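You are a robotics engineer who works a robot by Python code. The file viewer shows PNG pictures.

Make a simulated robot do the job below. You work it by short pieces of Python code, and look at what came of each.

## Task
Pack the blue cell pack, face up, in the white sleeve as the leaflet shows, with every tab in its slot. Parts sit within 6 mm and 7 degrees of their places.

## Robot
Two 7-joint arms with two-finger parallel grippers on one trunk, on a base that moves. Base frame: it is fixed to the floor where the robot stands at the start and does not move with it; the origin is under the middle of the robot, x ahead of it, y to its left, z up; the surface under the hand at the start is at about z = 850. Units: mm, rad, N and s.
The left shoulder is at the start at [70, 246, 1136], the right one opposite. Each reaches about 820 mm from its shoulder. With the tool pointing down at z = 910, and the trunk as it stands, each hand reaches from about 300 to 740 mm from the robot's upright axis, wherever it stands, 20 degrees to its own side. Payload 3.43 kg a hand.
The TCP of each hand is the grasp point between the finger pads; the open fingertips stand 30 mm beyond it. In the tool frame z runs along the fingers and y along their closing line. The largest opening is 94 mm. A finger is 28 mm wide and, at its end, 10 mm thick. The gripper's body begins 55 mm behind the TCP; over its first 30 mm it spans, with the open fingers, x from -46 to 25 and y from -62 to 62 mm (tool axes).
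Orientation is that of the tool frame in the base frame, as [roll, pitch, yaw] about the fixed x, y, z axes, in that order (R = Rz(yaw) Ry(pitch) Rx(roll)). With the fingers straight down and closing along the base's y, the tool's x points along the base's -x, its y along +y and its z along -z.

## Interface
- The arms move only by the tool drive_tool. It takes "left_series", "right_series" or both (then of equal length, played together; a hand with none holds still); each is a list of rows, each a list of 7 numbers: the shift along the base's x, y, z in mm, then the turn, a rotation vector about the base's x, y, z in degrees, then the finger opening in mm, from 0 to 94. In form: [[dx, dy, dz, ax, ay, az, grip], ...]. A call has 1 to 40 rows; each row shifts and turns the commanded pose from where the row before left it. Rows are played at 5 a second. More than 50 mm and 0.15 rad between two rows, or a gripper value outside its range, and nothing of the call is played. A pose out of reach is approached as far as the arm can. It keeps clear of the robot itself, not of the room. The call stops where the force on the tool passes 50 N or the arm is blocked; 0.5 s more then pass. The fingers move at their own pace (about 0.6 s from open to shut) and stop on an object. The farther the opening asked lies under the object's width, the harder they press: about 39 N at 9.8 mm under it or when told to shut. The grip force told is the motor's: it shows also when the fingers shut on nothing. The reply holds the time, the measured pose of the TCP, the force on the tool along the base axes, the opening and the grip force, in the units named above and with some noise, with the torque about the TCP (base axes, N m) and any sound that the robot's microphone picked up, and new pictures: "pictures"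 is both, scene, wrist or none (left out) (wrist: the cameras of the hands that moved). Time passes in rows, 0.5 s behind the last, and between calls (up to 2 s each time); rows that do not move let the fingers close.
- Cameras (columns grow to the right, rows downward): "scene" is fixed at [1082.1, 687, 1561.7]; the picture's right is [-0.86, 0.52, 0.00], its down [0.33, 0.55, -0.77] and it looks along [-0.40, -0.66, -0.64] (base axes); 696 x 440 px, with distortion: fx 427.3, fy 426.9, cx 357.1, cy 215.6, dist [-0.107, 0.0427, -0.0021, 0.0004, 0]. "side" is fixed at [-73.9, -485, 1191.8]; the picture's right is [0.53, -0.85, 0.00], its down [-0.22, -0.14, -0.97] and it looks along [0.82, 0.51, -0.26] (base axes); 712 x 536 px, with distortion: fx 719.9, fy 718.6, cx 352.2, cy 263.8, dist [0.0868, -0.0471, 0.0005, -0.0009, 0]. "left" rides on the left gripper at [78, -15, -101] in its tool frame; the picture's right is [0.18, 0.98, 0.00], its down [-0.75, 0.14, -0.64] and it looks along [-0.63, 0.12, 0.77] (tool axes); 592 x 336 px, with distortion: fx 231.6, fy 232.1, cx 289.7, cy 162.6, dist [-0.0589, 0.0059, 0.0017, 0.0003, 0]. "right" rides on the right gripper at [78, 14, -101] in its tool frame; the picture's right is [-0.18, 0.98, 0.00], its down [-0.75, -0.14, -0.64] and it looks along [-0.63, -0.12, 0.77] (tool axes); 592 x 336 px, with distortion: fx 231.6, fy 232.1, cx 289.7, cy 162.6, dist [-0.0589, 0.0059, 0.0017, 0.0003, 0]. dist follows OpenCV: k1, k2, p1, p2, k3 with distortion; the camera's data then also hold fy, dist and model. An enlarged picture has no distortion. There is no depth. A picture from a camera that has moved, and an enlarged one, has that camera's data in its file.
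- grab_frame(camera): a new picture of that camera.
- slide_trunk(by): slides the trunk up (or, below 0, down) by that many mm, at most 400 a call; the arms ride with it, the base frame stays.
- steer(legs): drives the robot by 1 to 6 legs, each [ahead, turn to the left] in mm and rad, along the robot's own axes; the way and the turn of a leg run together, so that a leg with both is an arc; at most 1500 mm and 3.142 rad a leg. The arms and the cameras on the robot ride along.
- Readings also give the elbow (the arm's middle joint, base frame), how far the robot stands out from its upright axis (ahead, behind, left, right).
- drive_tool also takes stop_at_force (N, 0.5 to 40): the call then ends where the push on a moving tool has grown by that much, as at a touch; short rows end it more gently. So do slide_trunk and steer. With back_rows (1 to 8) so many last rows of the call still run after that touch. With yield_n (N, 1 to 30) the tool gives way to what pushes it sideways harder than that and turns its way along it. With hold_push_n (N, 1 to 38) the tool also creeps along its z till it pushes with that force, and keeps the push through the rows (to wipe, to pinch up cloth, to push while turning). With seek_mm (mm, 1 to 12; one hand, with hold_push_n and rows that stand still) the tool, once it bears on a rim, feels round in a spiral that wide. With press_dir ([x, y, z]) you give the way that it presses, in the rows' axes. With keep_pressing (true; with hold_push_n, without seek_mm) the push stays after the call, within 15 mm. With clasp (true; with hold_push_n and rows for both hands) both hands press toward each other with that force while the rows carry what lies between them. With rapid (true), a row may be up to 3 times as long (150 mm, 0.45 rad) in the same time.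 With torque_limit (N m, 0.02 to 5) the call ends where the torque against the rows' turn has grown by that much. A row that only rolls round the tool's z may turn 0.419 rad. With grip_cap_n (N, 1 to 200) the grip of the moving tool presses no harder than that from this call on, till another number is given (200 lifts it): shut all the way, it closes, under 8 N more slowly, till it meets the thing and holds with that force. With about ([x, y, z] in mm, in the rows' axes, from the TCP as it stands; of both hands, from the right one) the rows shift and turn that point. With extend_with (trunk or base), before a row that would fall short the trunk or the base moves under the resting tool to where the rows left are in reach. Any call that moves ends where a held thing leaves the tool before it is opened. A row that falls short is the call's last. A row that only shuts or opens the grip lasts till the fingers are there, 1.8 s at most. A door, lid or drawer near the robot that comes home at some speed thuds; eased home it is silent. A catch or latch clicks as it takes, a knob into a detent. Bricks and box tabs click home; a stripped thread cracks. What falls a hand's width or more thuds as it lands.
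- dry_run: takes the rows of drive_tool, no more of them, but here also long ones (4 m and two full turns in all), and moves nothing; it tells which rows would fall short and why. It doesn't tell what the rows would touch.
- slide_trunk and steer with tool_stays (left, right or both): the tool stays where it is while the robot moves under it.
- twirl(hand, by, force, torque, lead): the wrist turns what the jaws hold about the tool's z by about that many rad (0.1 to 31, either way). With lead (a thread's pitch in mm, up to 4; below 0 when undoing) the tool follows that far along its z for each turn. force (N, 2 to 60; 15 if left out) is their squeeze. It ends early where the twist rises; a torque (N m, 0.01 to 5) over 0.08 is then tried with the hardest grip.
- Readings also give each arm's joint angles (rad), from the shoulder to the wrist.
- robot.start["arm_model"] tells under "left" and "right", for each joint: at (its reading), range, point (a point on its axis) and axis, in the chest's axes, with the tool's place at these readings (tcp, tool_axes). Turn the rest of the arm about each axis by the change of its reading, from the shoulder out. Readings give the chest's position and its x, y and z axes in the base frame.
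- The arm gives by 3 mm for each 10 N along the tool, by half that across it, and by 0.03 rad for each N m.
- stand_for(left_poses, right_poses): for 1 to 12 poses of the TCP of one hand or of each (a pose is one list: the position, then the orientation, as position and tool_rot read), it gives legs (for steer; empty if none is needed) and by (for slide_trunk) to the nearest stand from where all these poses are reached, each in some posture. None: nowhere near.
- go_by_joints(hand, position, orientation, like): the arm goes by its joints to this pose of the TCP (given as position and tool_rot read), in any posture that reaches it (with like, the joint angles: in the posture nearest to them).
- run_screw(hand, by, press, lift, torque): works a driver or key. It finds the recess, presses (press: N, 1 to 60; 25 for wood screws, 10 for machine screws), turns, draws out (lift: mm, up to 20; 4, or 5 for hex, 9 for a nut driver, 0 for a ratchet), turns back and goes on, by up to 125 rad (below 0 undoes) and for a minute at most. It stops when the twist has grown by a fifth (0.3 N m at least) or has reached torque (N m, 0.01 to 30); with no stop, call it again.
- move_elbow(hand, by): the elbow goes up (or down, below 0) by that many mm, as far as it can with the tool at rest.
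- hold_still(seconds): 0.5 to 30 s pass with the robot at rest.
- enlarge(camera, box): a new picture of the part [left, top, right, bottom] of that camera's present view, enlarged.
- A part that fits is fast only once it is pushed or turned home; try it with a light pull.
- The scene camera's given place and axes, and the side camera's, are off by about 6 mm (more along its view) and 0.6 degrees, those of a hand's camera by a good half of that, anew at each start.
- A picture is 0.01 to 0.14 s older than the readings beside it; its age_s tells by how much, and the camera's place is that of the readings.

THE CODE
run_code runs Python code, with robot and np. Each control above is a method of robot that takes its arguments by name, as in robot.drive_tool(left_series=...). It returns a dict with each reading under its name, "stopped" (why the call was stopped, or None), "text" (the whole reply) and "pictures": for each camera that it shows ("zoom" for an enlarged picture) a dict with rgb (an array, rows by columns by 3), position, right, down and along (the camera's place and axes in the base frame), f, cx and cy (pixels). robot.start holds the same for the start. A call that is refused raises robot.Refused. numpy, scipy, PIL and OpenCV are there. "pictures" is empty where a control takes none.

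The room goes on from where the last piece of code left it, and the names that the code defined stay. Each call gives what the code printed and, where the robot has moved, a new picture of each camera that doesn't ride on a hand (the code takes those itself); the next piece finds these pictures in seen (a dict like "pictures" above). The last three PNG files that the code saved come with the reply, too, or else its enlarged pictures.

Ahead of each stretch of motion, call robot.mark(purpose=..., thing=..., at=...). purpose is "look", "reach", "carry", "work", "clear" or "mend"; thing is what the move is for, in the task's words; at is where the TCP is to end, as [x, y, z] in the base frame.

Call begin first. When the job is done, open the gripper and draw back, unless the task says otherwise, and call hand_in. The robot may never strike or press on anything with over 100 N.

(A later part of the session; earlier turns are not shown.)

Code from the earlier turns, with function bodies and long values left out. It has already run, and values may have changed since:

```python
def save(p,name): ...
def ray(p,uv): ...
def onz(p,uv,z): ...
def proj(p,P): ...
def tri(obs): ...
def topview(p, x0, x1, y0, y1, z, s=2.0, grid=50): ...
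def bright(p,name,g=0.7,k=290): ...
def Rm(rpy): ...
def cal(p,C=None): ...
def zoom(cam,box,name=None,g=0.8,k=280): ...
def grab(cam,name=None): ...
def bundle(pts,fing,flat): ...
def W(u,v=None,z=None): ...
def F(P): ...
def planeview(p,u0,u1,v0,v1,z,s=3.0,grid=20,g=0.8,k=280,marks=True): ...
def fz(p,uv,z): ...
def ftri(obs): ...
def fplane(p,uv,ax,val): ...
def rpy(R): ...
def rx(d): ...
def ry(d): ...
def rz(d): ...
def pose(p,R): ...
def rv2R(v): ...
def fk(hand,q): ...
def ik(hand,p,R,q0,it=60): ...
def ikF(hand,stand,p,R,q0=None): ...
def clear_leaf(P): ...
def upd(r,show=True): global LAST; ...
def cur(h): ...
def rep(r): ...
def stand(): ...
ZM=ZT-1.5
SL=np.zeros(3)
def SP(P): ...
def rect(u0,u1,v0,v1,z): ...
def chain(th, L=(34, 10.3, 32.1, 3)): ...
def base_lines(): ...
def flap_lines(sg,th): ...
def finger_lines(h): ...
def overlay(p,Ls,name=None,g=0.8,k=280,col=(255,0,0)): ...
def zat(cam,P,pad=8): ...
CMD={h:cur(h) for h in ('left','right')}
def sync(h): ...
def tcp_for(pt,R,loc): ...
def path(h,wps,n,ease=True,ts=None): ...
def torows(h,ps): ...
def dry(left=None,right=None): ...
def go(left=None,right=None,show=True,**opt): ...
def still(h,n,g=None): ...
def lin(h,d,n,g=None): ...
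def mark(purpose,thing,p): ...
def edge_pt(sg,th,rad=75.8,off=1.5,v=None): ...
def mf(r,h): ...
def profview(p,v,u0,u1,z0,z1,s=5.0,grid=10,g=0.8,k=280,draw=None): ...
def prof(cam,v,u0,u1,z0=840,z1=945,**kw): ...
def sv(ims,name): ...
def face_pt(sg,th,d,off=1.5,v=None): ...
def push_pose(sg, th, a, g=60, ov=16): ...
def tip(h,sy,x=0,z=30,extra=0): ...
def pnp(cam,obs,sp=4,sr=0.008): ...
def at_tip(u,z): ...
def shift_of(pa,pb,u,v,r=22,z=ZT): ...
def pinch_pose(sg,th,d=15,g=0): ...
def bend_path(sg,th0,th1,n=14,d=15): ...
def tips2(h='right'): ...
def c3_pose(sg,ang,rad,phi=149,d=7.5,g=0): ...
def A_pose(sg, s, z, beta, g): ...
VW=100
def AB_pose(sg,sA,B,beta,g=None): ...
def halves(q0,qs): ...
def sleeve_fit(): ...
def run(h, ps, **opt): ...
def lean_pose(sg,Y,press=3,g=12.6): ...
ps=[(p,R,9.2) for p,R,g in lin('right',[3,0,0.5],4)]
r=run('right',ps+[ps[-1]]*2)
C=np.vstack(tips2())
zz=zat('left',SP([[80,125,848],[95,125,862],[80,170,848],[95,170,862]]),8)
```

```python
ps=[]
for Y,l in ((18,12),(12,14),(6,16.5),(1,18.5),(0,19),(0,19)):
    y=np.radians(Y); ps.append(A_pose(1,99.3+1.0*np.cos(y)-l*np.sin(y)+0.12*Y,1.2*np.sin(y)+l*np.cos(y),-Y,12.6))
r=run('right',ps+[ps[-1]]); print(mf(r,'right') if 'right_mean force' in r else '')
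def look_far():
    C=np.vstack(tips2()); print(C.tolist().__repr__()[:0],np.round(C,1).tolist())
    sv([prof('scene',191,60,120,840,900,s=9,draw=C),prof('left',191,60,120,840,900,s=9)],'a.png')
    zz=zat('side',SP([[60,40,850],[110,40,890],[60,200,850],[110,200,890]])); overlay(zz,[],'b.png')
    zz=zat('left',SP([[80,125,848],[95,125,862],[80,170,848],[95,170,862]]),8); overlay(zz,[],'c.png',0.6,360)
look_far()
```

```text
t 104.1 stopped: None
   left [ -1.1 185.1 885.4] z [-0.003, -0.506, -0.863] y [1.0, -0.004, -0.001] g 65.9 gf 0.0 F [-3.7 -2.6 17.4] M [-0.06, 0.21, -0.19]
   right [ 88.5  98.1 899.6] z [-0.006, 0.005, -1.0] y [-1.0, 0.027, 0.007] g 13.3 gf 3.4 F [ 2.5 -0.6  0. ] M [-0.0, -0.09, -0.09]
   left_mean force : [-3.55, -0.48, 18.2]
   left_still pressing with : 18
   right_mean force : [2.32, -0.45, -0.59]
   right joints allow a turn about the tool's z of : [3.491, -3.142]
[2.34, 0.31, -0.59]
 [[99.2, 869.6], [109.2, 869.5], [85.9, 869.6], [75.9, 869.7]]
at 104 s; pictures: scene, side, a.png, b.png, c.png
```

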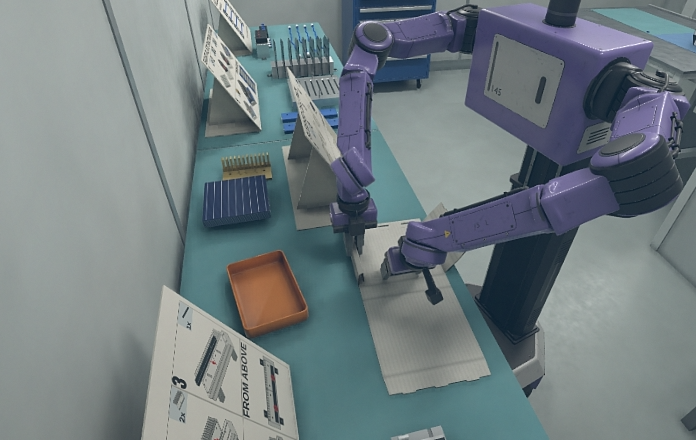

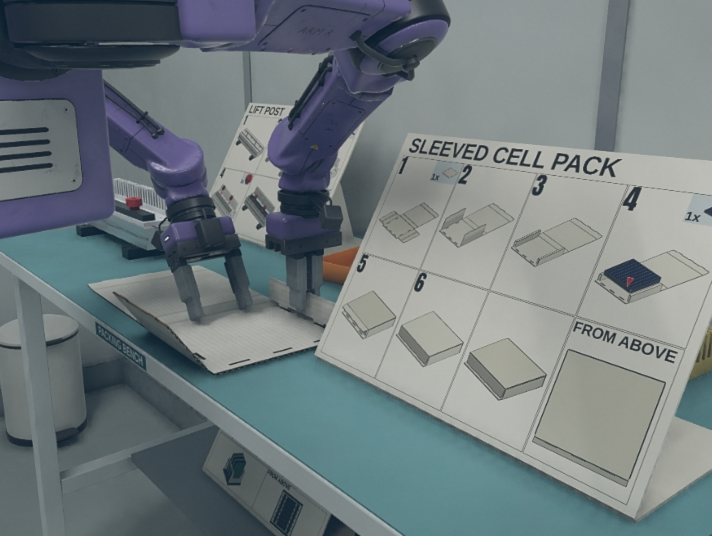

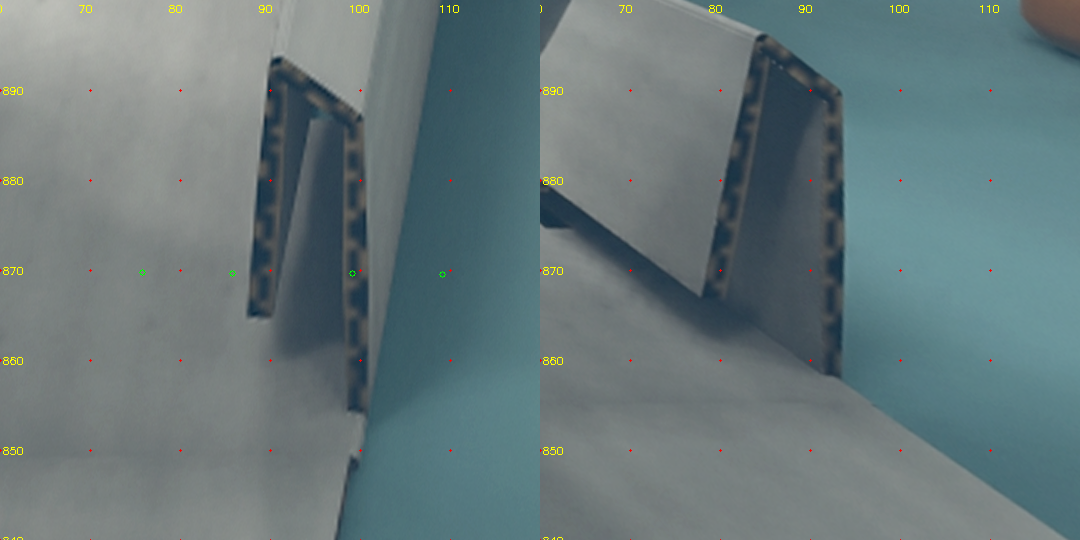

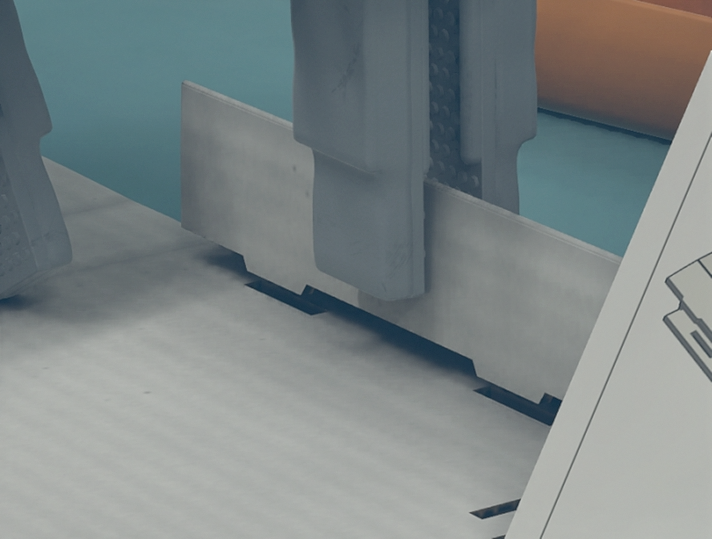

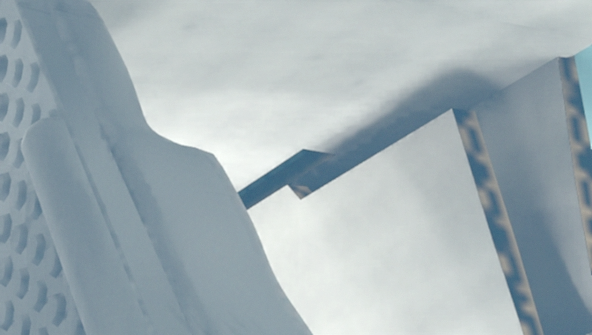

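```python
ps=lin('right',[0.5,0,-5.5],4)
r=run('right',ps+[ps[-1]]); print(mf(r,'right') if 'right_mean force' in r else '')
SL[:]=sleeve_fit()
look_far()
```

```text
t 105.3 stopped: None
   left [ -1.2 185.1 885.3] z [-0.001, -0.506, -0.863] y [1.0, -0.004, 0.001] g 65.9 gf 0.3 F [-1.5 -0.7 18.2] M [-0.08, 0.23, -0.21]
   right [ 87.8  98.2 896.5] z [-0.004, 0.007, -1.0] y [-1.0, 0.027, 0.005] g 13.1 gf 2.3 F [ 2.2 -0.8  2.6] M [-0.02, -0.05, -0.09]
   left_still pressing with : 18
   right joints allow a turn about the tool's z of : [3.491, -3.142]

    85 445 7.3 -4.0 0.93
    -85 445 7.7 1.7 0.94
    -52 14 -8.3 1.0 0.96
    -15 14 -8.7 -0.7 0.97
SL [-8.97, -1.12, -2.11]
 [[99.4, 866.5], [109.4, 866.4], [86.4, 866.5], [76.4, 866.6]]
at 105 s; pictures: scene, side, a.png, b.png, c.png
```

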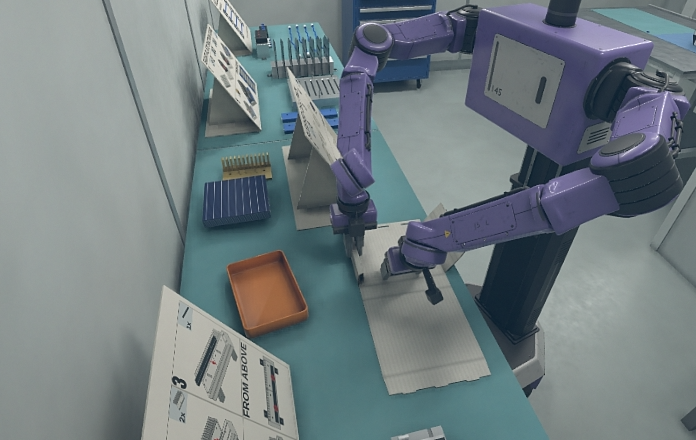

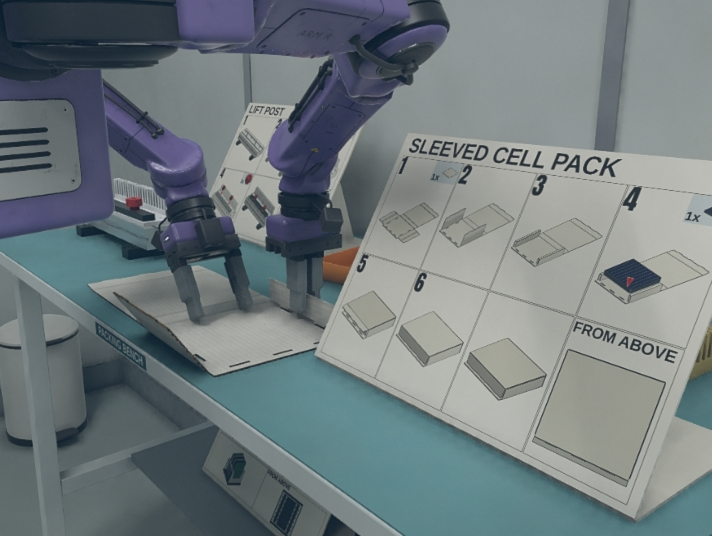

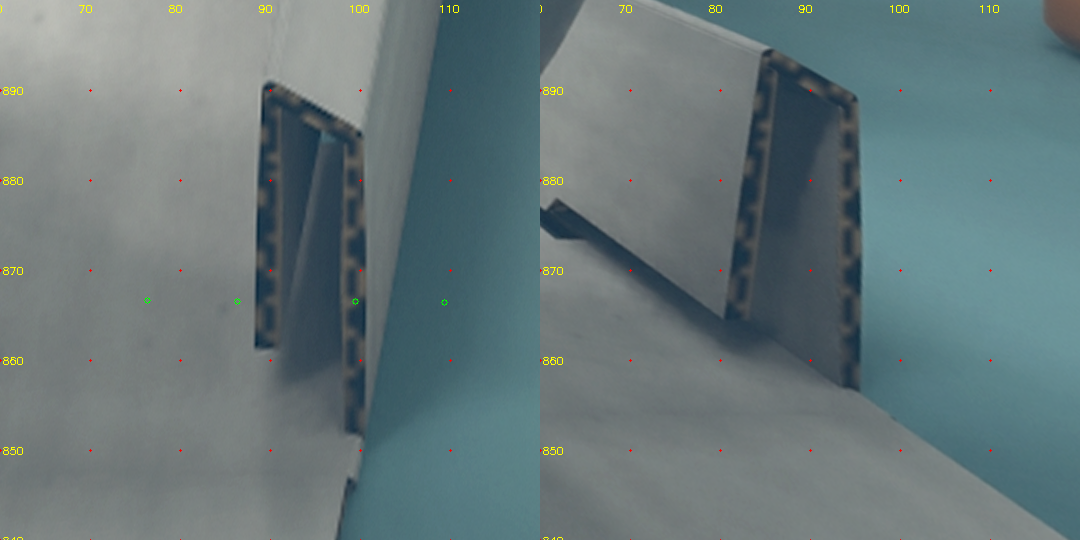

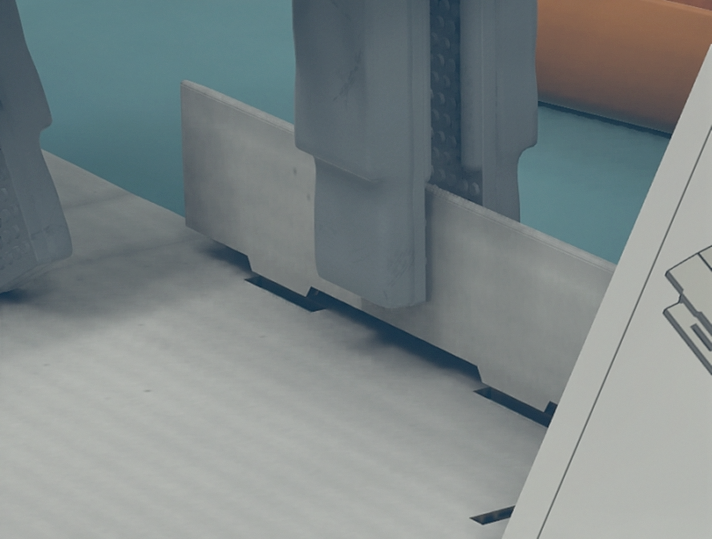

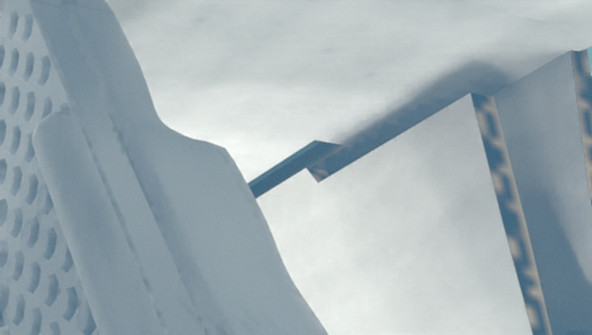

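```python
ps=[(p,R,9.4) for p,R,g in lin('right',[0.7,0,-15],8)]
r=run('right',ps+[ps[-1]]*2); print(mf(r,'right') if 'right_mean force' in r else '')
look_far()
```

```text
heard click, click
t 107.4 stopped: None
   left [ -2.5 186.9 885.8] z [0.004, -0.502, -0.865] y [1.0, -0.0, 0.005] g 65.8 gf 0.1 F [ 2.2  0.1 17.9] M [-0.07, 0.26, -0.18]
   right [ 89.   98.9 890.8] z [0.001, 0.003, -1.0] y [-1.0, 0.031, -0.001] g 13.1 gf 11.8 F [-1.1 -3.5 21.3] M [-0.04, -0.03, -0.12]
   left_mean force : [1.87, -0.15, 16.07]
   left_still pressing with : 18
   right_mean force : [-2.95, -3.42, 21.02]
   right joints allow a turn about the tool's z of : [3.491, -3.142]
   heard : click, click
[-1.7, -4.18, 21.02]
 [[100.8, 860.8], [110.8, 860.8], [87.7, 860.8], [77.7, 860.8]]
at 107 s; pictures: scene, side, a.png, b.png, c.png
```

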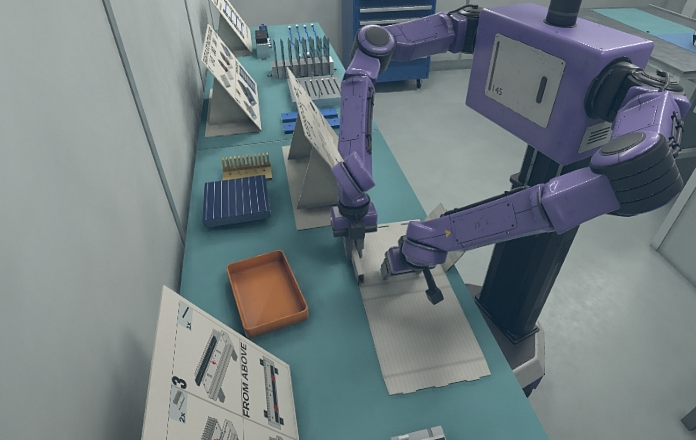

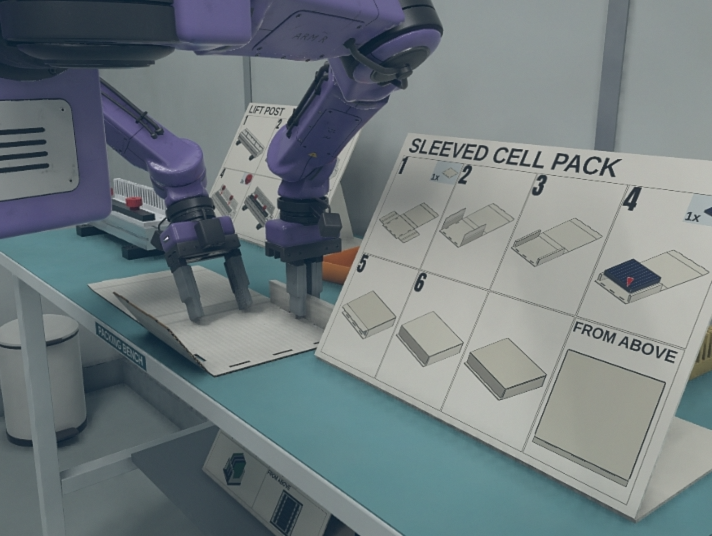

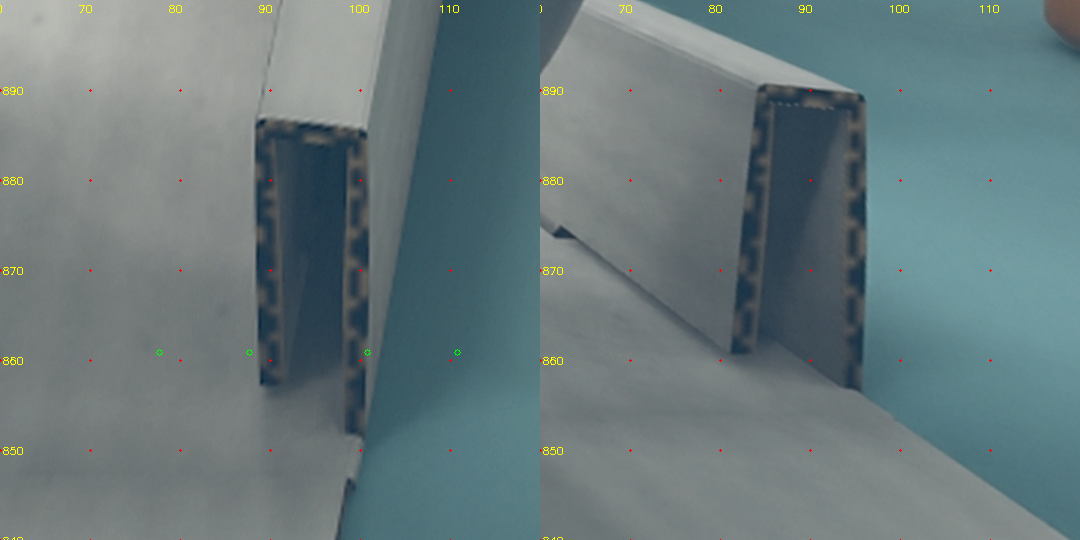

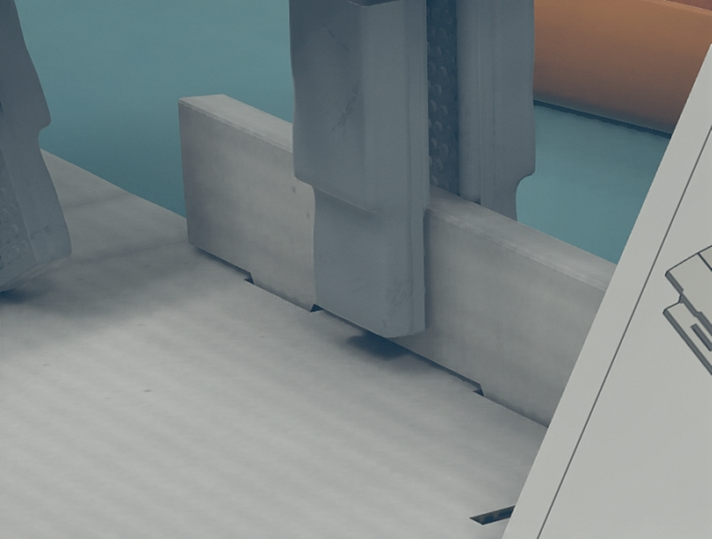

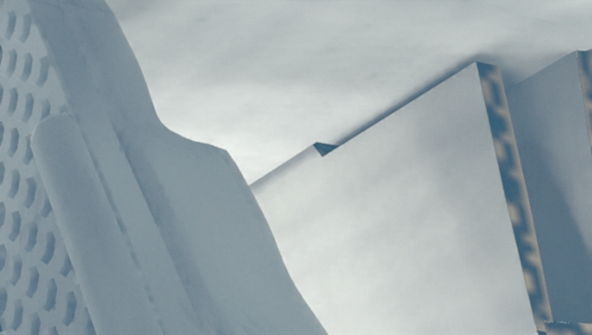

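```python
def rot_about(h,c,Rr,dp=(0,0,0),g=None,base=None):
    p,R,g0=base or CMD[h]; c=np.array(c,float)
    return (c+Rr@(p-c)+np.array(dp,float),Rr@R,g0 if g is None else g)
def rv(a): return rz(SL[2])@ry(a)@rz(-SL[2])
off=CMD['right'][0]-cur('right')[0]
c=SP([99.3,VW,ZM])+off
ps=[rot_about('right',c,rv(-a),(-0.15*a,0,0)) for a in (3,6.5,10,10,10)]
r=run('right',ps); print(mf(r,'right') if 'right_mean force' in r else '')
look_far()
```

```text
t 108.5 stopped: None
   left [ -2.5 186.9 885.7] z [0.005, -0.503, -0.864] y [1.0, 0.004, 0.003] g 65.8 gf 0.0 F [ 0.1  0.1 19.6] M [-0.06, 0.25, -0.12]
   right [ 83.2 100.3 888.6] z [0.169, -0.005, -0.986] y [-0.985, 0.031, -0.169] g 13.2 gf 12.4 F [ 4.5 -1.4 21.8] M [-0.03, 0.08, -0.17]
   left_mean force : [0.34, -0.08, 19.12]
   left_still pressing with : 18
   right_mean force : [4.54, -3.43, 22.19]
   right joints allow a turn about the tool's z of : [3.142, -3.316]
[5.4, -1.8, 22.19]
 [[100.1, 860.1], [109.9, 861.8], [87.1, 857.9], [77.2, 856.2]]
at 109 s; pictures: scene, side, a.png, b.png, c.png
```

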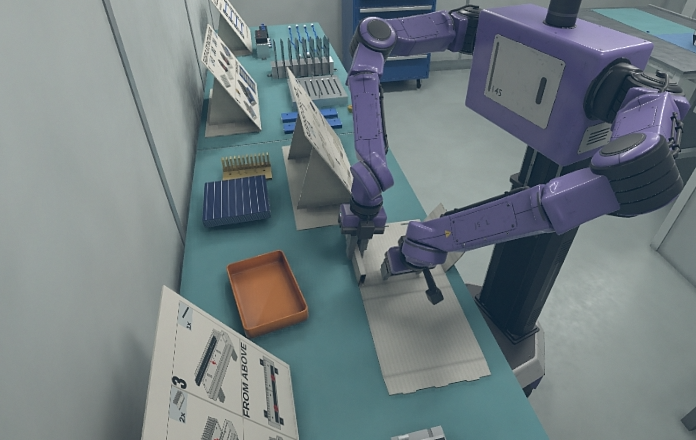

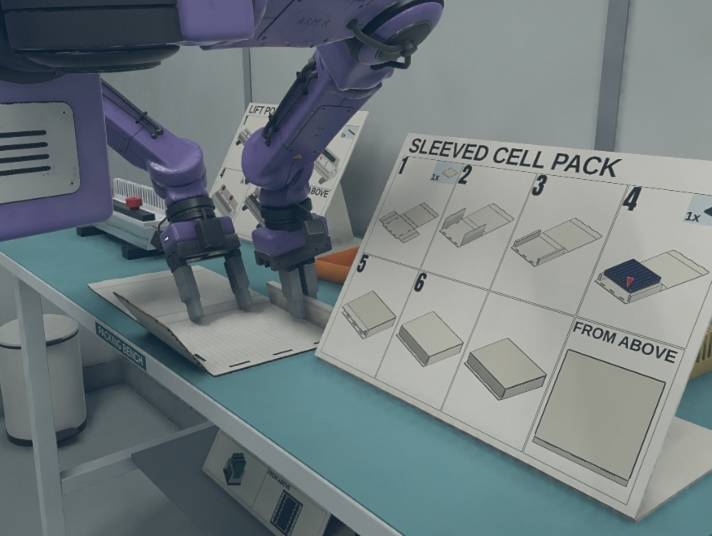

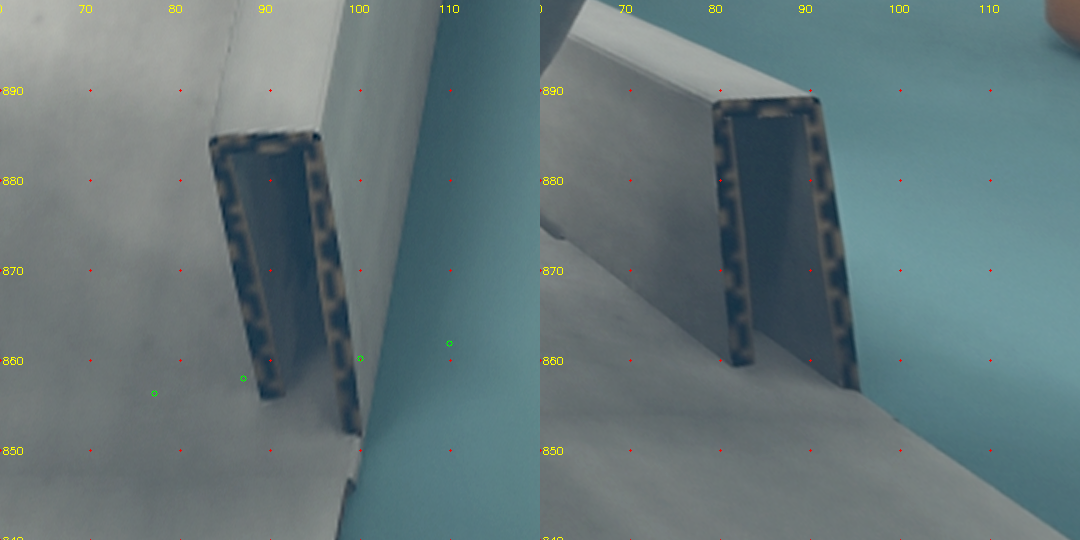

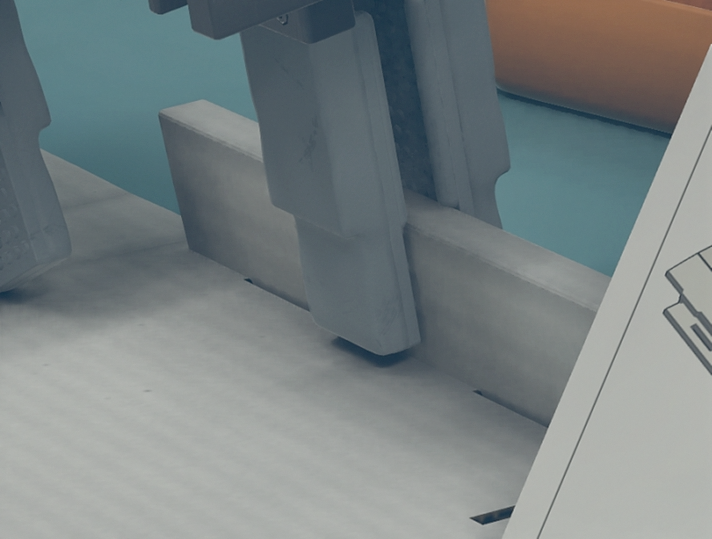

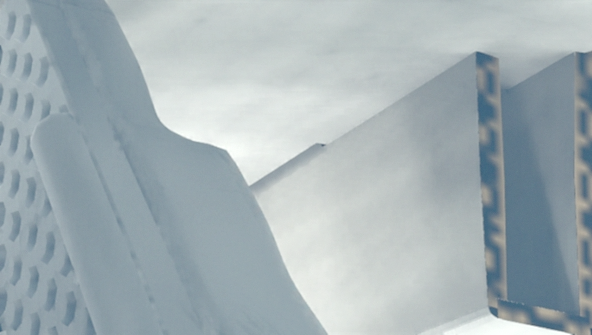

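```python
p,R,g=CMD['right']; zt=R[:,2]
ps=[(p-zt*4,R,9.4),(p-zt*8,R,9.4),(p-zt*9,R,12.6),(p-zt*9,R,16)]
r=run('right',ps)
i1=prof('scene',191,70,120,840,900,s=9,draw=tips2())
p=CMD['right'][0]
r=run('right',[(p+[1,0,0],R,19.5)]*2); print(mf(r,'right') if 'right_mean force' in r else '')
i2=prof('scene',191,70,120,840,900,s=9,draw=tips2())
look_far(); sv([i1,i2],'a.png')
```

```text
t 109.8 stopped: None
   left [ -2.4 186.9 885.7] z [0.002, -0.505, -0.863] y [1.0, 0.002, 0.001] g 65.8 gf 0.1 F [-1.6 -0.6 18.4] M [-0.1, 0.22, -0.08]
   right [ 80.6 100.7 887.9] z [0.168, -0.001, -0.986] y [-0.985, 0.028, -0.168] g 16.9 gf 1.3 F [4.6 0.9 0.1] M [-0.01, -0.07, -0.03]
   left_still pressing with : 18
   right joints allow a turn about the tool's z of : [3.142, -3.316]
t 111.1 stopped: None
   left [ -2.4 186.9 885.7] z [0.002, -0.505, -0.863] y [1.0, 0.002, 0.001] g 65.8 gf 0.1 F [-1.6 -1.5 18.9] M [-0.09, 0.19, -0.06]
   right [ 78.7  99.6 888. ] z [0.168, -0.012, -0.986] y [-0.985, 0.029, -0.168] g 19.6 gf 0.5 F [-0.2 -1.   1.2] M [0.0, -0.01, 0.02]
   left_still pressing with : 18
   right joints allow a turn about the tool's z of : [3.142, -3.316]

 [[98.7, 860.1], [108.6, 861.7], [79.4, 856.8], [69.5, 855.1]]
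at 111 s; pictures: scene, side, b.png, c.png, a.png
```

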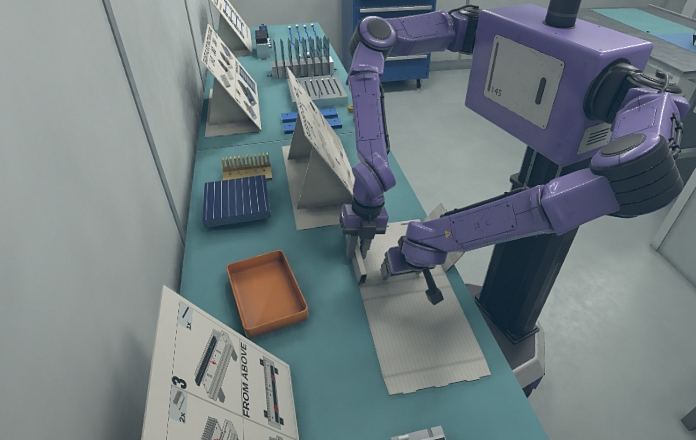

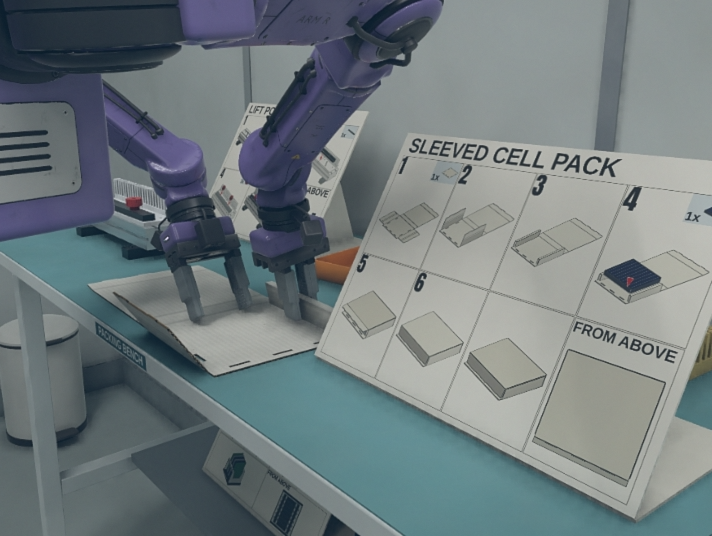

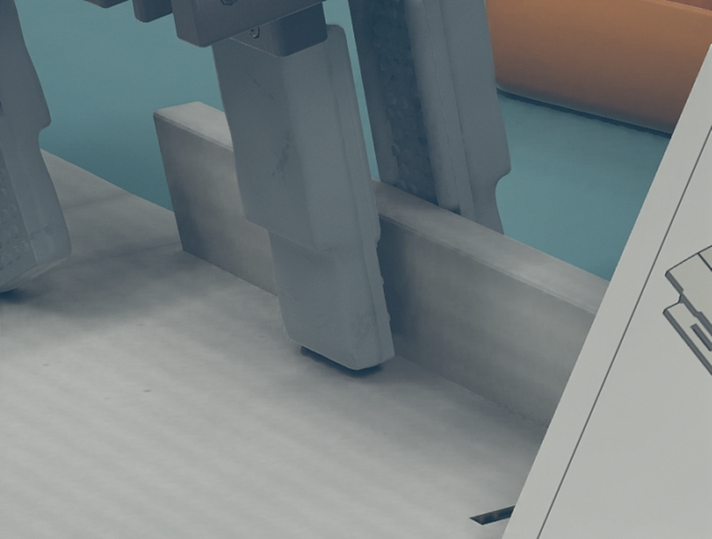

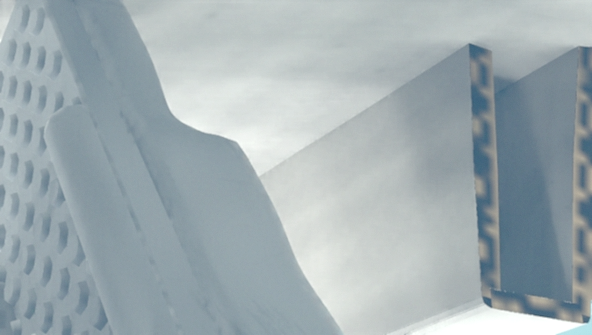

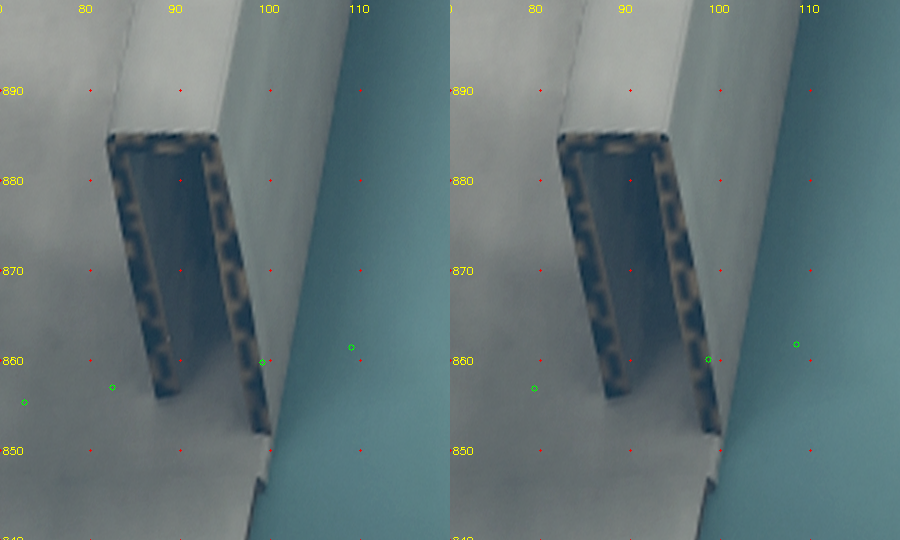

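```python
ps=[A_pose(1,100.5,11.5,-7,23),A_pose(1,102,13,-3,23),A_pose(1,103,14,0,23)]
r=run('right',ps+[ps[-1]]*2); print(mf(r,'right') if 'right_mean force' in r else '')
look_far()
```

```text
t 112.2 stopped: None
   left [ -2.4 186.9 885.7] z [0.002, -0.505, -0.863] y [1.0, 0.002, 0.001] g 65.8 gf 0.1 F [-1.6 -1.2 18. ] M [-0.03, 0.22, -0.1]
   right [ 84.2  97.9 895.1] z [-0.002, 0.005, -1.0] y [-0.999, 0.039, 0.003] g 22.8 gf 0.1 F [ 0.5 -0.3 -0.7] M [-0.01, -0.0, 0.03]
   left_mean force : [-2.29, -0.1, 18.43]
   left_still pressing with : 18
   right_mean force : [0.34, 0.18, -0.12]
   right joints allow a turn about the tool's z of : [3.491, -3.142]
[0.26, 0.28, -0.12]
 [[100.8, 865.1], [110.8, 865.0], [78.1, 865.1], [68.1, 865.2]]
at 112 s; pictures: scene, side, a.png, b.png, c.png
```

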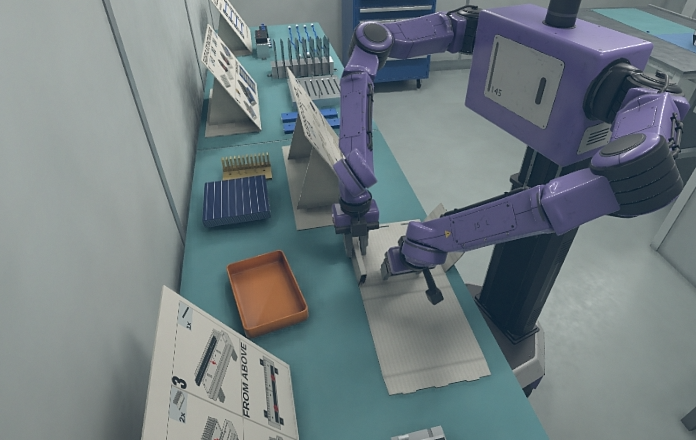

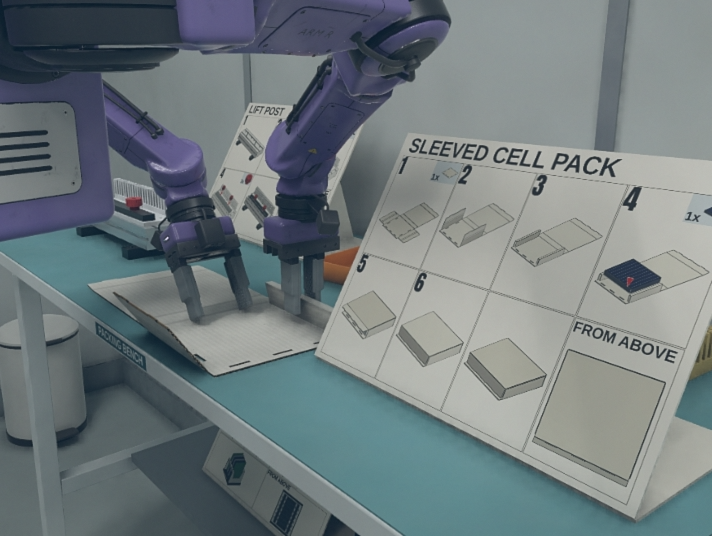

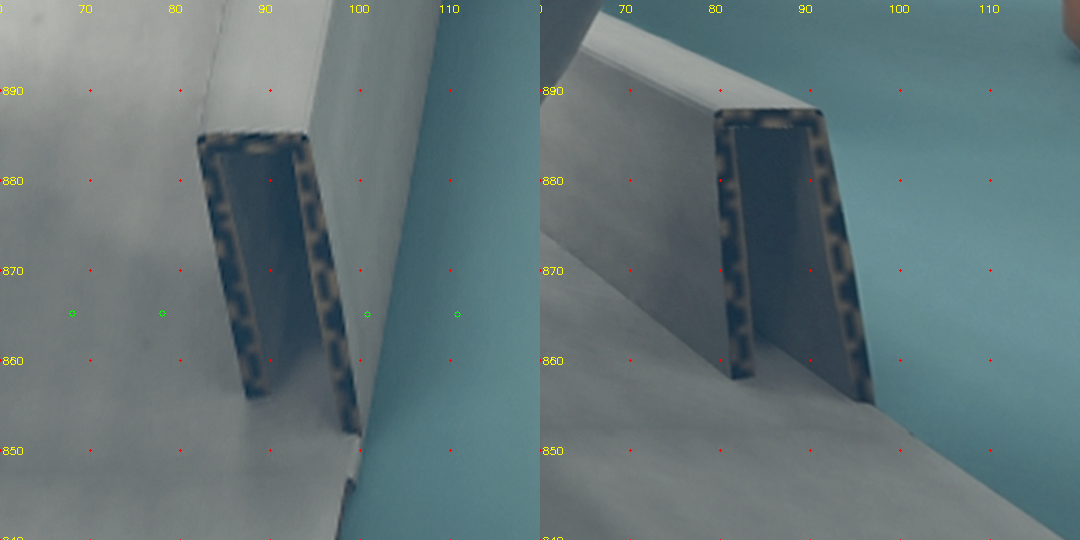

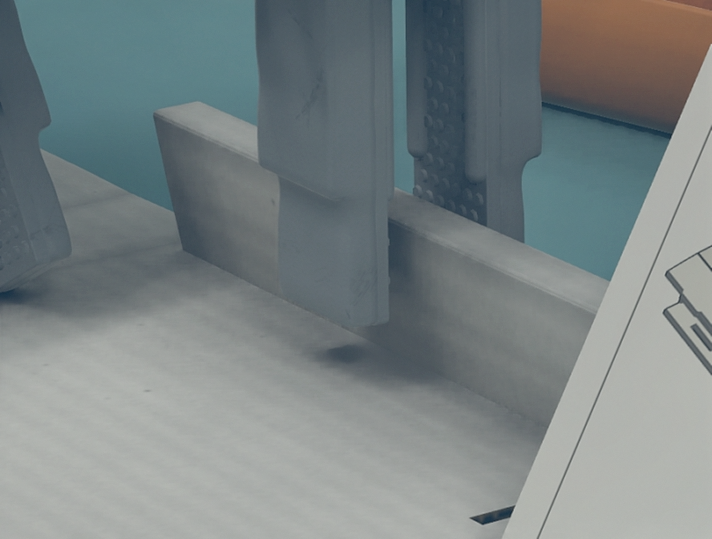

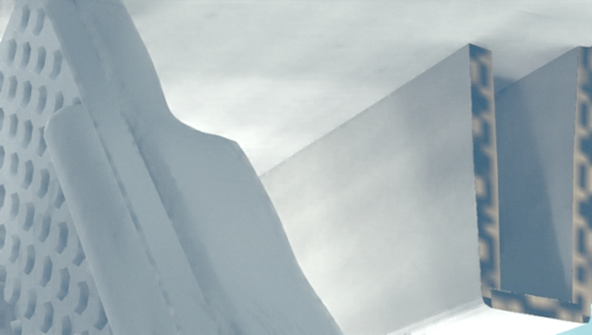

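```python
p,R,g=CMD['right']
ps=[(p+[1,0,-0.5],R,19.5),(p+[2,0,-1],R,16.3),(p+[3,0,-2],R,16.3),(p+[3.8,0,-3],R,16.3)]
mark('work','white sleeve: set the far wall upright',ps[-1][0])
r=run('right',ps+[ps[-1]]*2); print(mf(r,'right') if 'right_mean force' in r else '')
look_far()
```

```text
t 113.5 stopped: None
   left [ -2.4 186.9 885.7] z [0.002, -0.505, -0.863] y [1.0, 0.002, 0.001] g 65.8 gf 0.1 F [-2.  -1.5 18.8] M [-0.1, 0.21, -0.12]
   right [ 87.6  97.  892.1] z [-0.003, -0.004, -1.0] y [-0.999, 0.037, 0.003] g 15.9 gf 0.1 F [-0.2  0.   0.3] M [-0.01, -0.01, -0.03]
   left_mean force : [-2.08, -0.21, 18.66]
   left_still pressing with : 18
   right_mean force : [-0.43, 0.26, 0.53]
   right joints allow a turn about the tool's z of : [3.491, -3.142]
[-0.49, 0.11, 0.53]
 [[100.8, 862.1], [110.8, 862.1], [84.9, 862.1], [74.9, 862.1]]
at 114 s; pictures: scene, side, a.png, b.png, c.png
```

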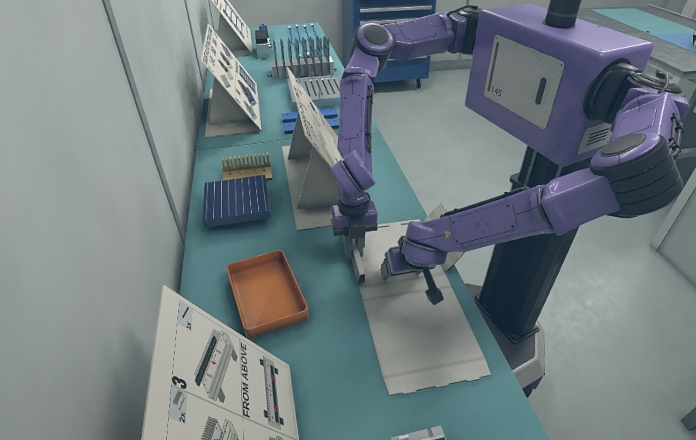

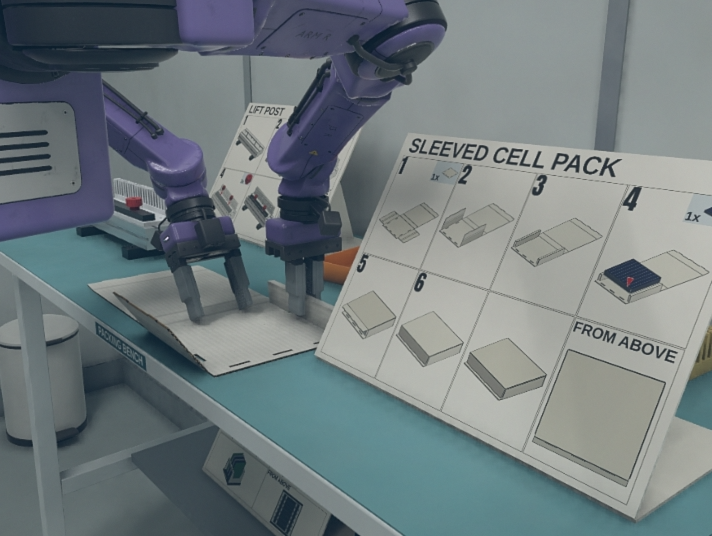

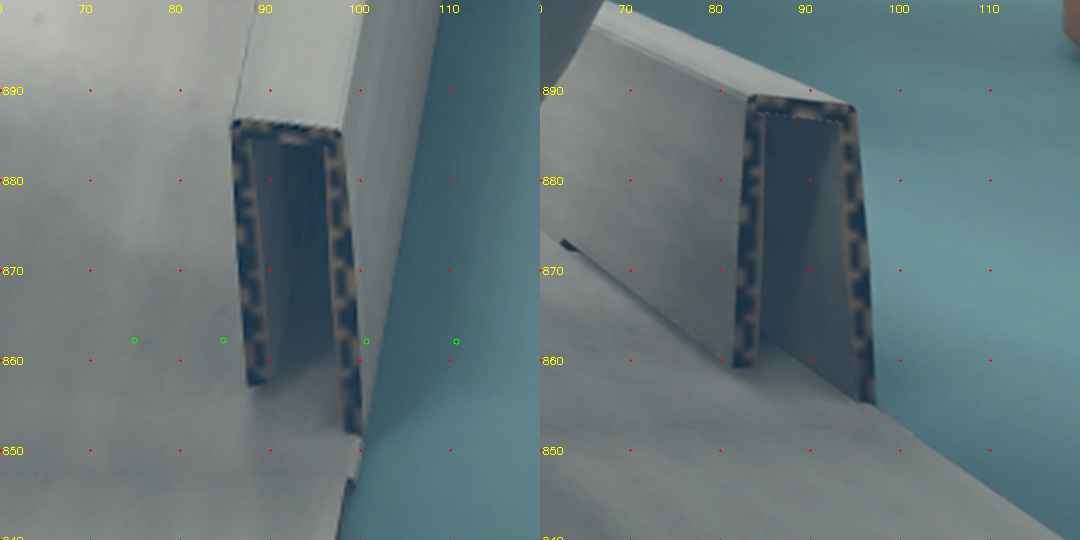

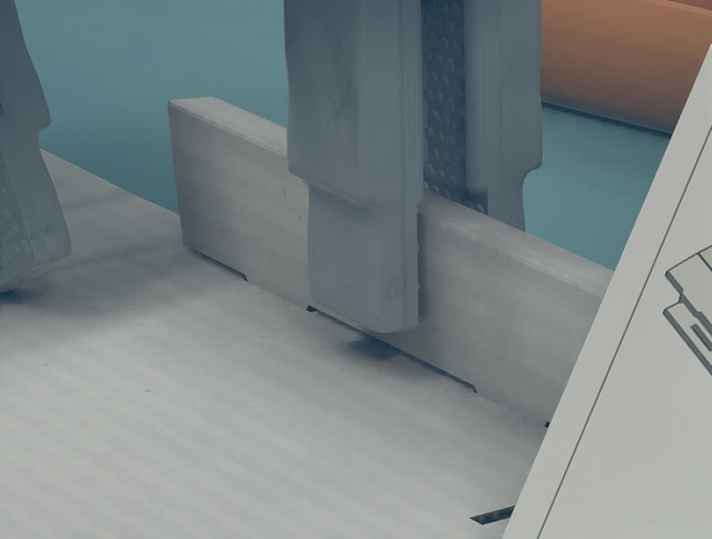

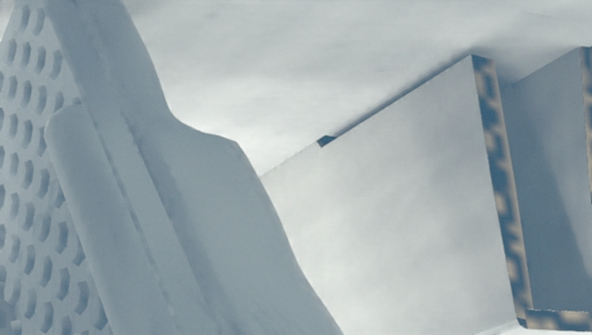

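```python
c=SP([93,VW,ZM+24])
ps=[rot_about('right',c,rv(-a),(0,0,dz),g) for a,dz,g in ((0,0.5,12.6),(0,0.5,9.4),(1,-2,9.4),(2,-5,9.4),(2.5,-8,9.4),(2.5,-11,9.4))]
mark('work','white sleeve: press the far wall\'s tabs home',cur('right')[0]+[0,0,-2])
r=run('right',ps+[ps[-1]]*8); print(mf(r,'right') if 'right_mean force' in r else '')
i1=prof('scene',191,70,120,840,900,s=9,draw=tips2())
p,R,g=CMD['right']
ps=[(p+[0,0,4],R,9.4),(p+[0,0,7.5],R,9.4),(p+[0,0,8.5],R,12.6),(p+[0,0,9],R,17),(p+[0,0,11],R,22)]
r=run('right',ps)
i2=prof('scene',191,70,120,840,900,s=9,draw=tips2())
look_far(); sv([i1,i2],'a.png')
```

```text
t 116.5 stopped: None
   left [ -2.5 186.9 885.7] z [0.003, -0.502, -0.865] y [1.0, 0.002, 0.002] g 65.8 gf 0.1 F [-0.4  1.  18.4] M [-0.04, 0.3, -0.09]
   right [ 87.5  97.1 890.2] z [0.043, 0.001, -0.999] y [-0.998, 0.038, -0.043] g 12.8 gf 10.7 F [ 0.6 -3.6 21.2] M [-0.06, -0.02, 0.01]
   left_mean force : [0.24, 0.67, 18.1]
   left_still pressing with : 18
   right_mean force : [-0.9, -4.1, 21.25]
   right joints allow a turn about the tool's z of : [3.316, -3.142]
[0.46, -4.17, 21.25]
t 118.0 stopped: None
   left [ -2.4 187.  885.7] z [0.002, -0.505, -0.863] y [1.0, 0.002, 0.001] g 65.8 gf 0.1 F [-1.3 -1.5 18. ] M [-0.1, 0.22, 0.0]
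   right [ 87.2  98.7 893.3] z [0.037, -0.005, -0.999] y [-0.999, 0.037, -0.038] g 22.2 gf 0.1 F [-0.2  0.5  0.5] M [0.01, -0.02, 0.01]
   left_still pressing with : 18
   right joints allow a turn about the tool's z of : [3.316, -3.316]
 [[104.7, 863.7], [114.7, 864.1], [82.6, 862.9], [72.6, 862.5]]
at 118 s; pictures: scene, side, b.png, c.png, a.png
```

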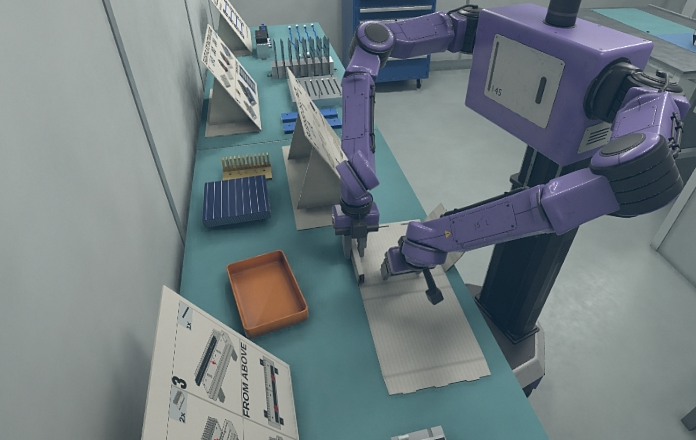

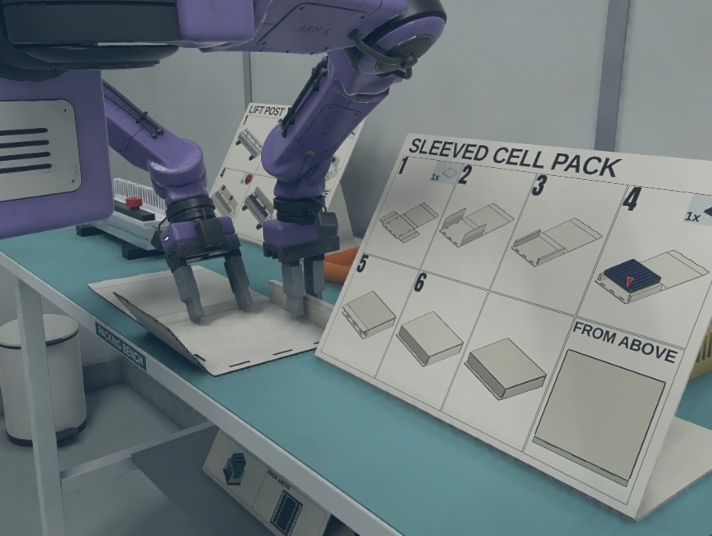

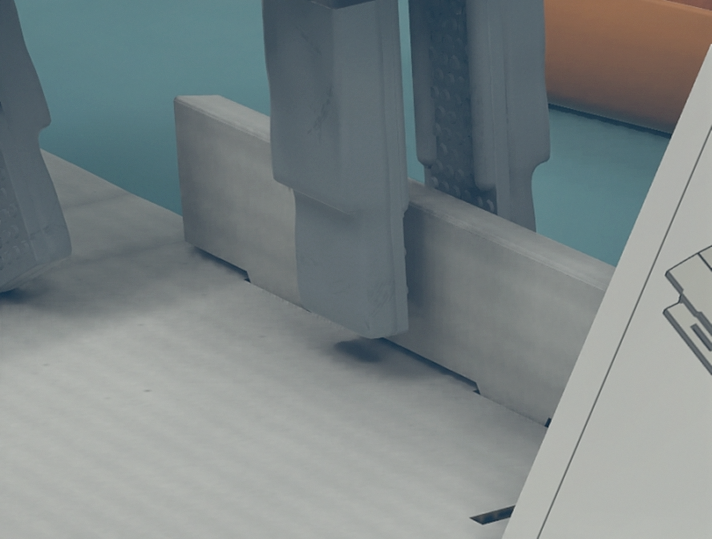

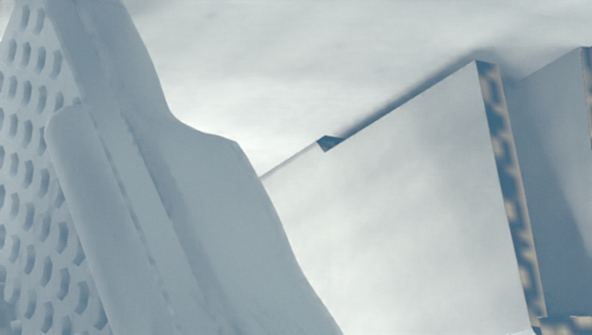

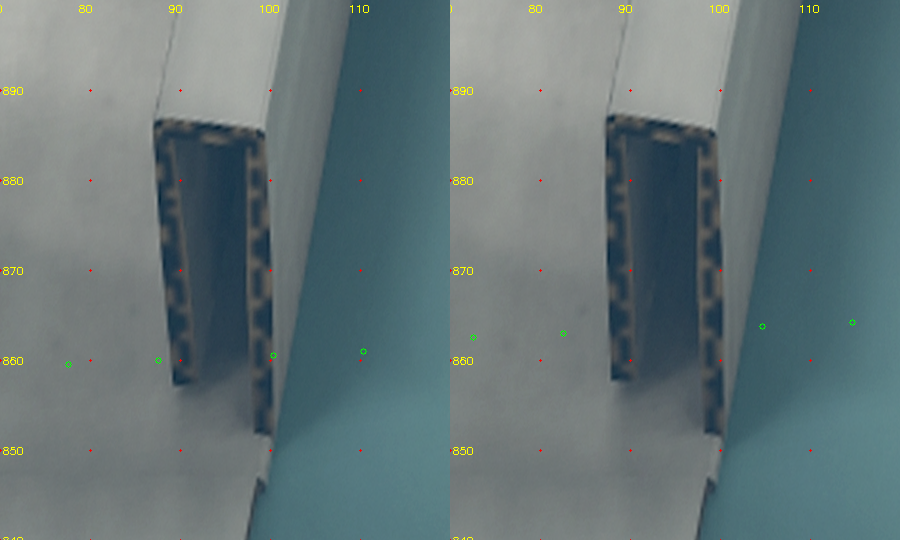

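```python
sync('right'); p,R,g=CMD['right']; g=22
q1=A_pose(1,93+22,41,0,g)
ps=path('right',[(p+[0,0,24],q1[1],g),(q1[0]+[-3,0,2],q1[1],g),q1],7)
mark('work','white sleeve: press the far wall\'s tabs home',q1[0]+[0,0,-6])
r=run('right',ps); tB=tips2()[2]; print(tB)
ps=lin('right',[92.3-tB[0],0,887-tB[1]],2)
ps+=[(ps[-1][0]+[-0.1*d,0,-d],ps[-1][1],g) for d in (2,4.5,7,9,9,9,9)]
r=run('right',ps); print(mf(r,'right') if 'right_mean force' in r else '')
look_far()
```

```text
t 119.7 stopped: None
   left [ -2.4 187.  885.7] z [0.002, -0.505, -0.863] y [1.0, 0.002, 0.001] g 65.8 gf 0.0 F [-2.1 -1.3 19.3] M [-0.09, 0.23, -0.13]
   right [ 98.3  92.9 920.3] z [0.003, 0.007, -1.0] y [-0.999, 0.036, -0.003] g 22.2 gf 0.1 F [-0.1  0.2 -0.4] M [0.04, -0.02, 0.02]
   left_still pressing with : 18
   right joints allow a turn about the tool's z of : [3.491, -3.316]
[ 92.5 890.3]
t 121.7 stopped: None
   left [ -2.4 186.9 885.7] z [0.004, -0.503, -0.864] y [1.0, 0.003, 0.003] g 65.8 gf 0.0 F [ 1.7  0.7 18.2] M [-0.07, 0.28, -0.08]
   right [ 97.2  93.9 916.9] z [-0.001, 0.007, -1.0] y [-0.999, 0.035, 0.002] g 21.8 gf 0.8 F [-2.3 -1.3 19.4] M [-0.17, 0.32, 0.04]
   left_mean force : [1.36, -0.04, 16.72]
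   left_still pressing with : 18
   right_mean force : [-2.52, -2.28, 18.47]
   right joints allow a turn about the tool's z of : [3.491, -3.142]
[-1.66, -2.97, 18.47]
 [[113.4, 886.9], [123.3, 886.9], [91.6, 886.9], [81.6, 886.9]]
at 122 s; pictures: scene, side, a.png, b.png, c.png
```

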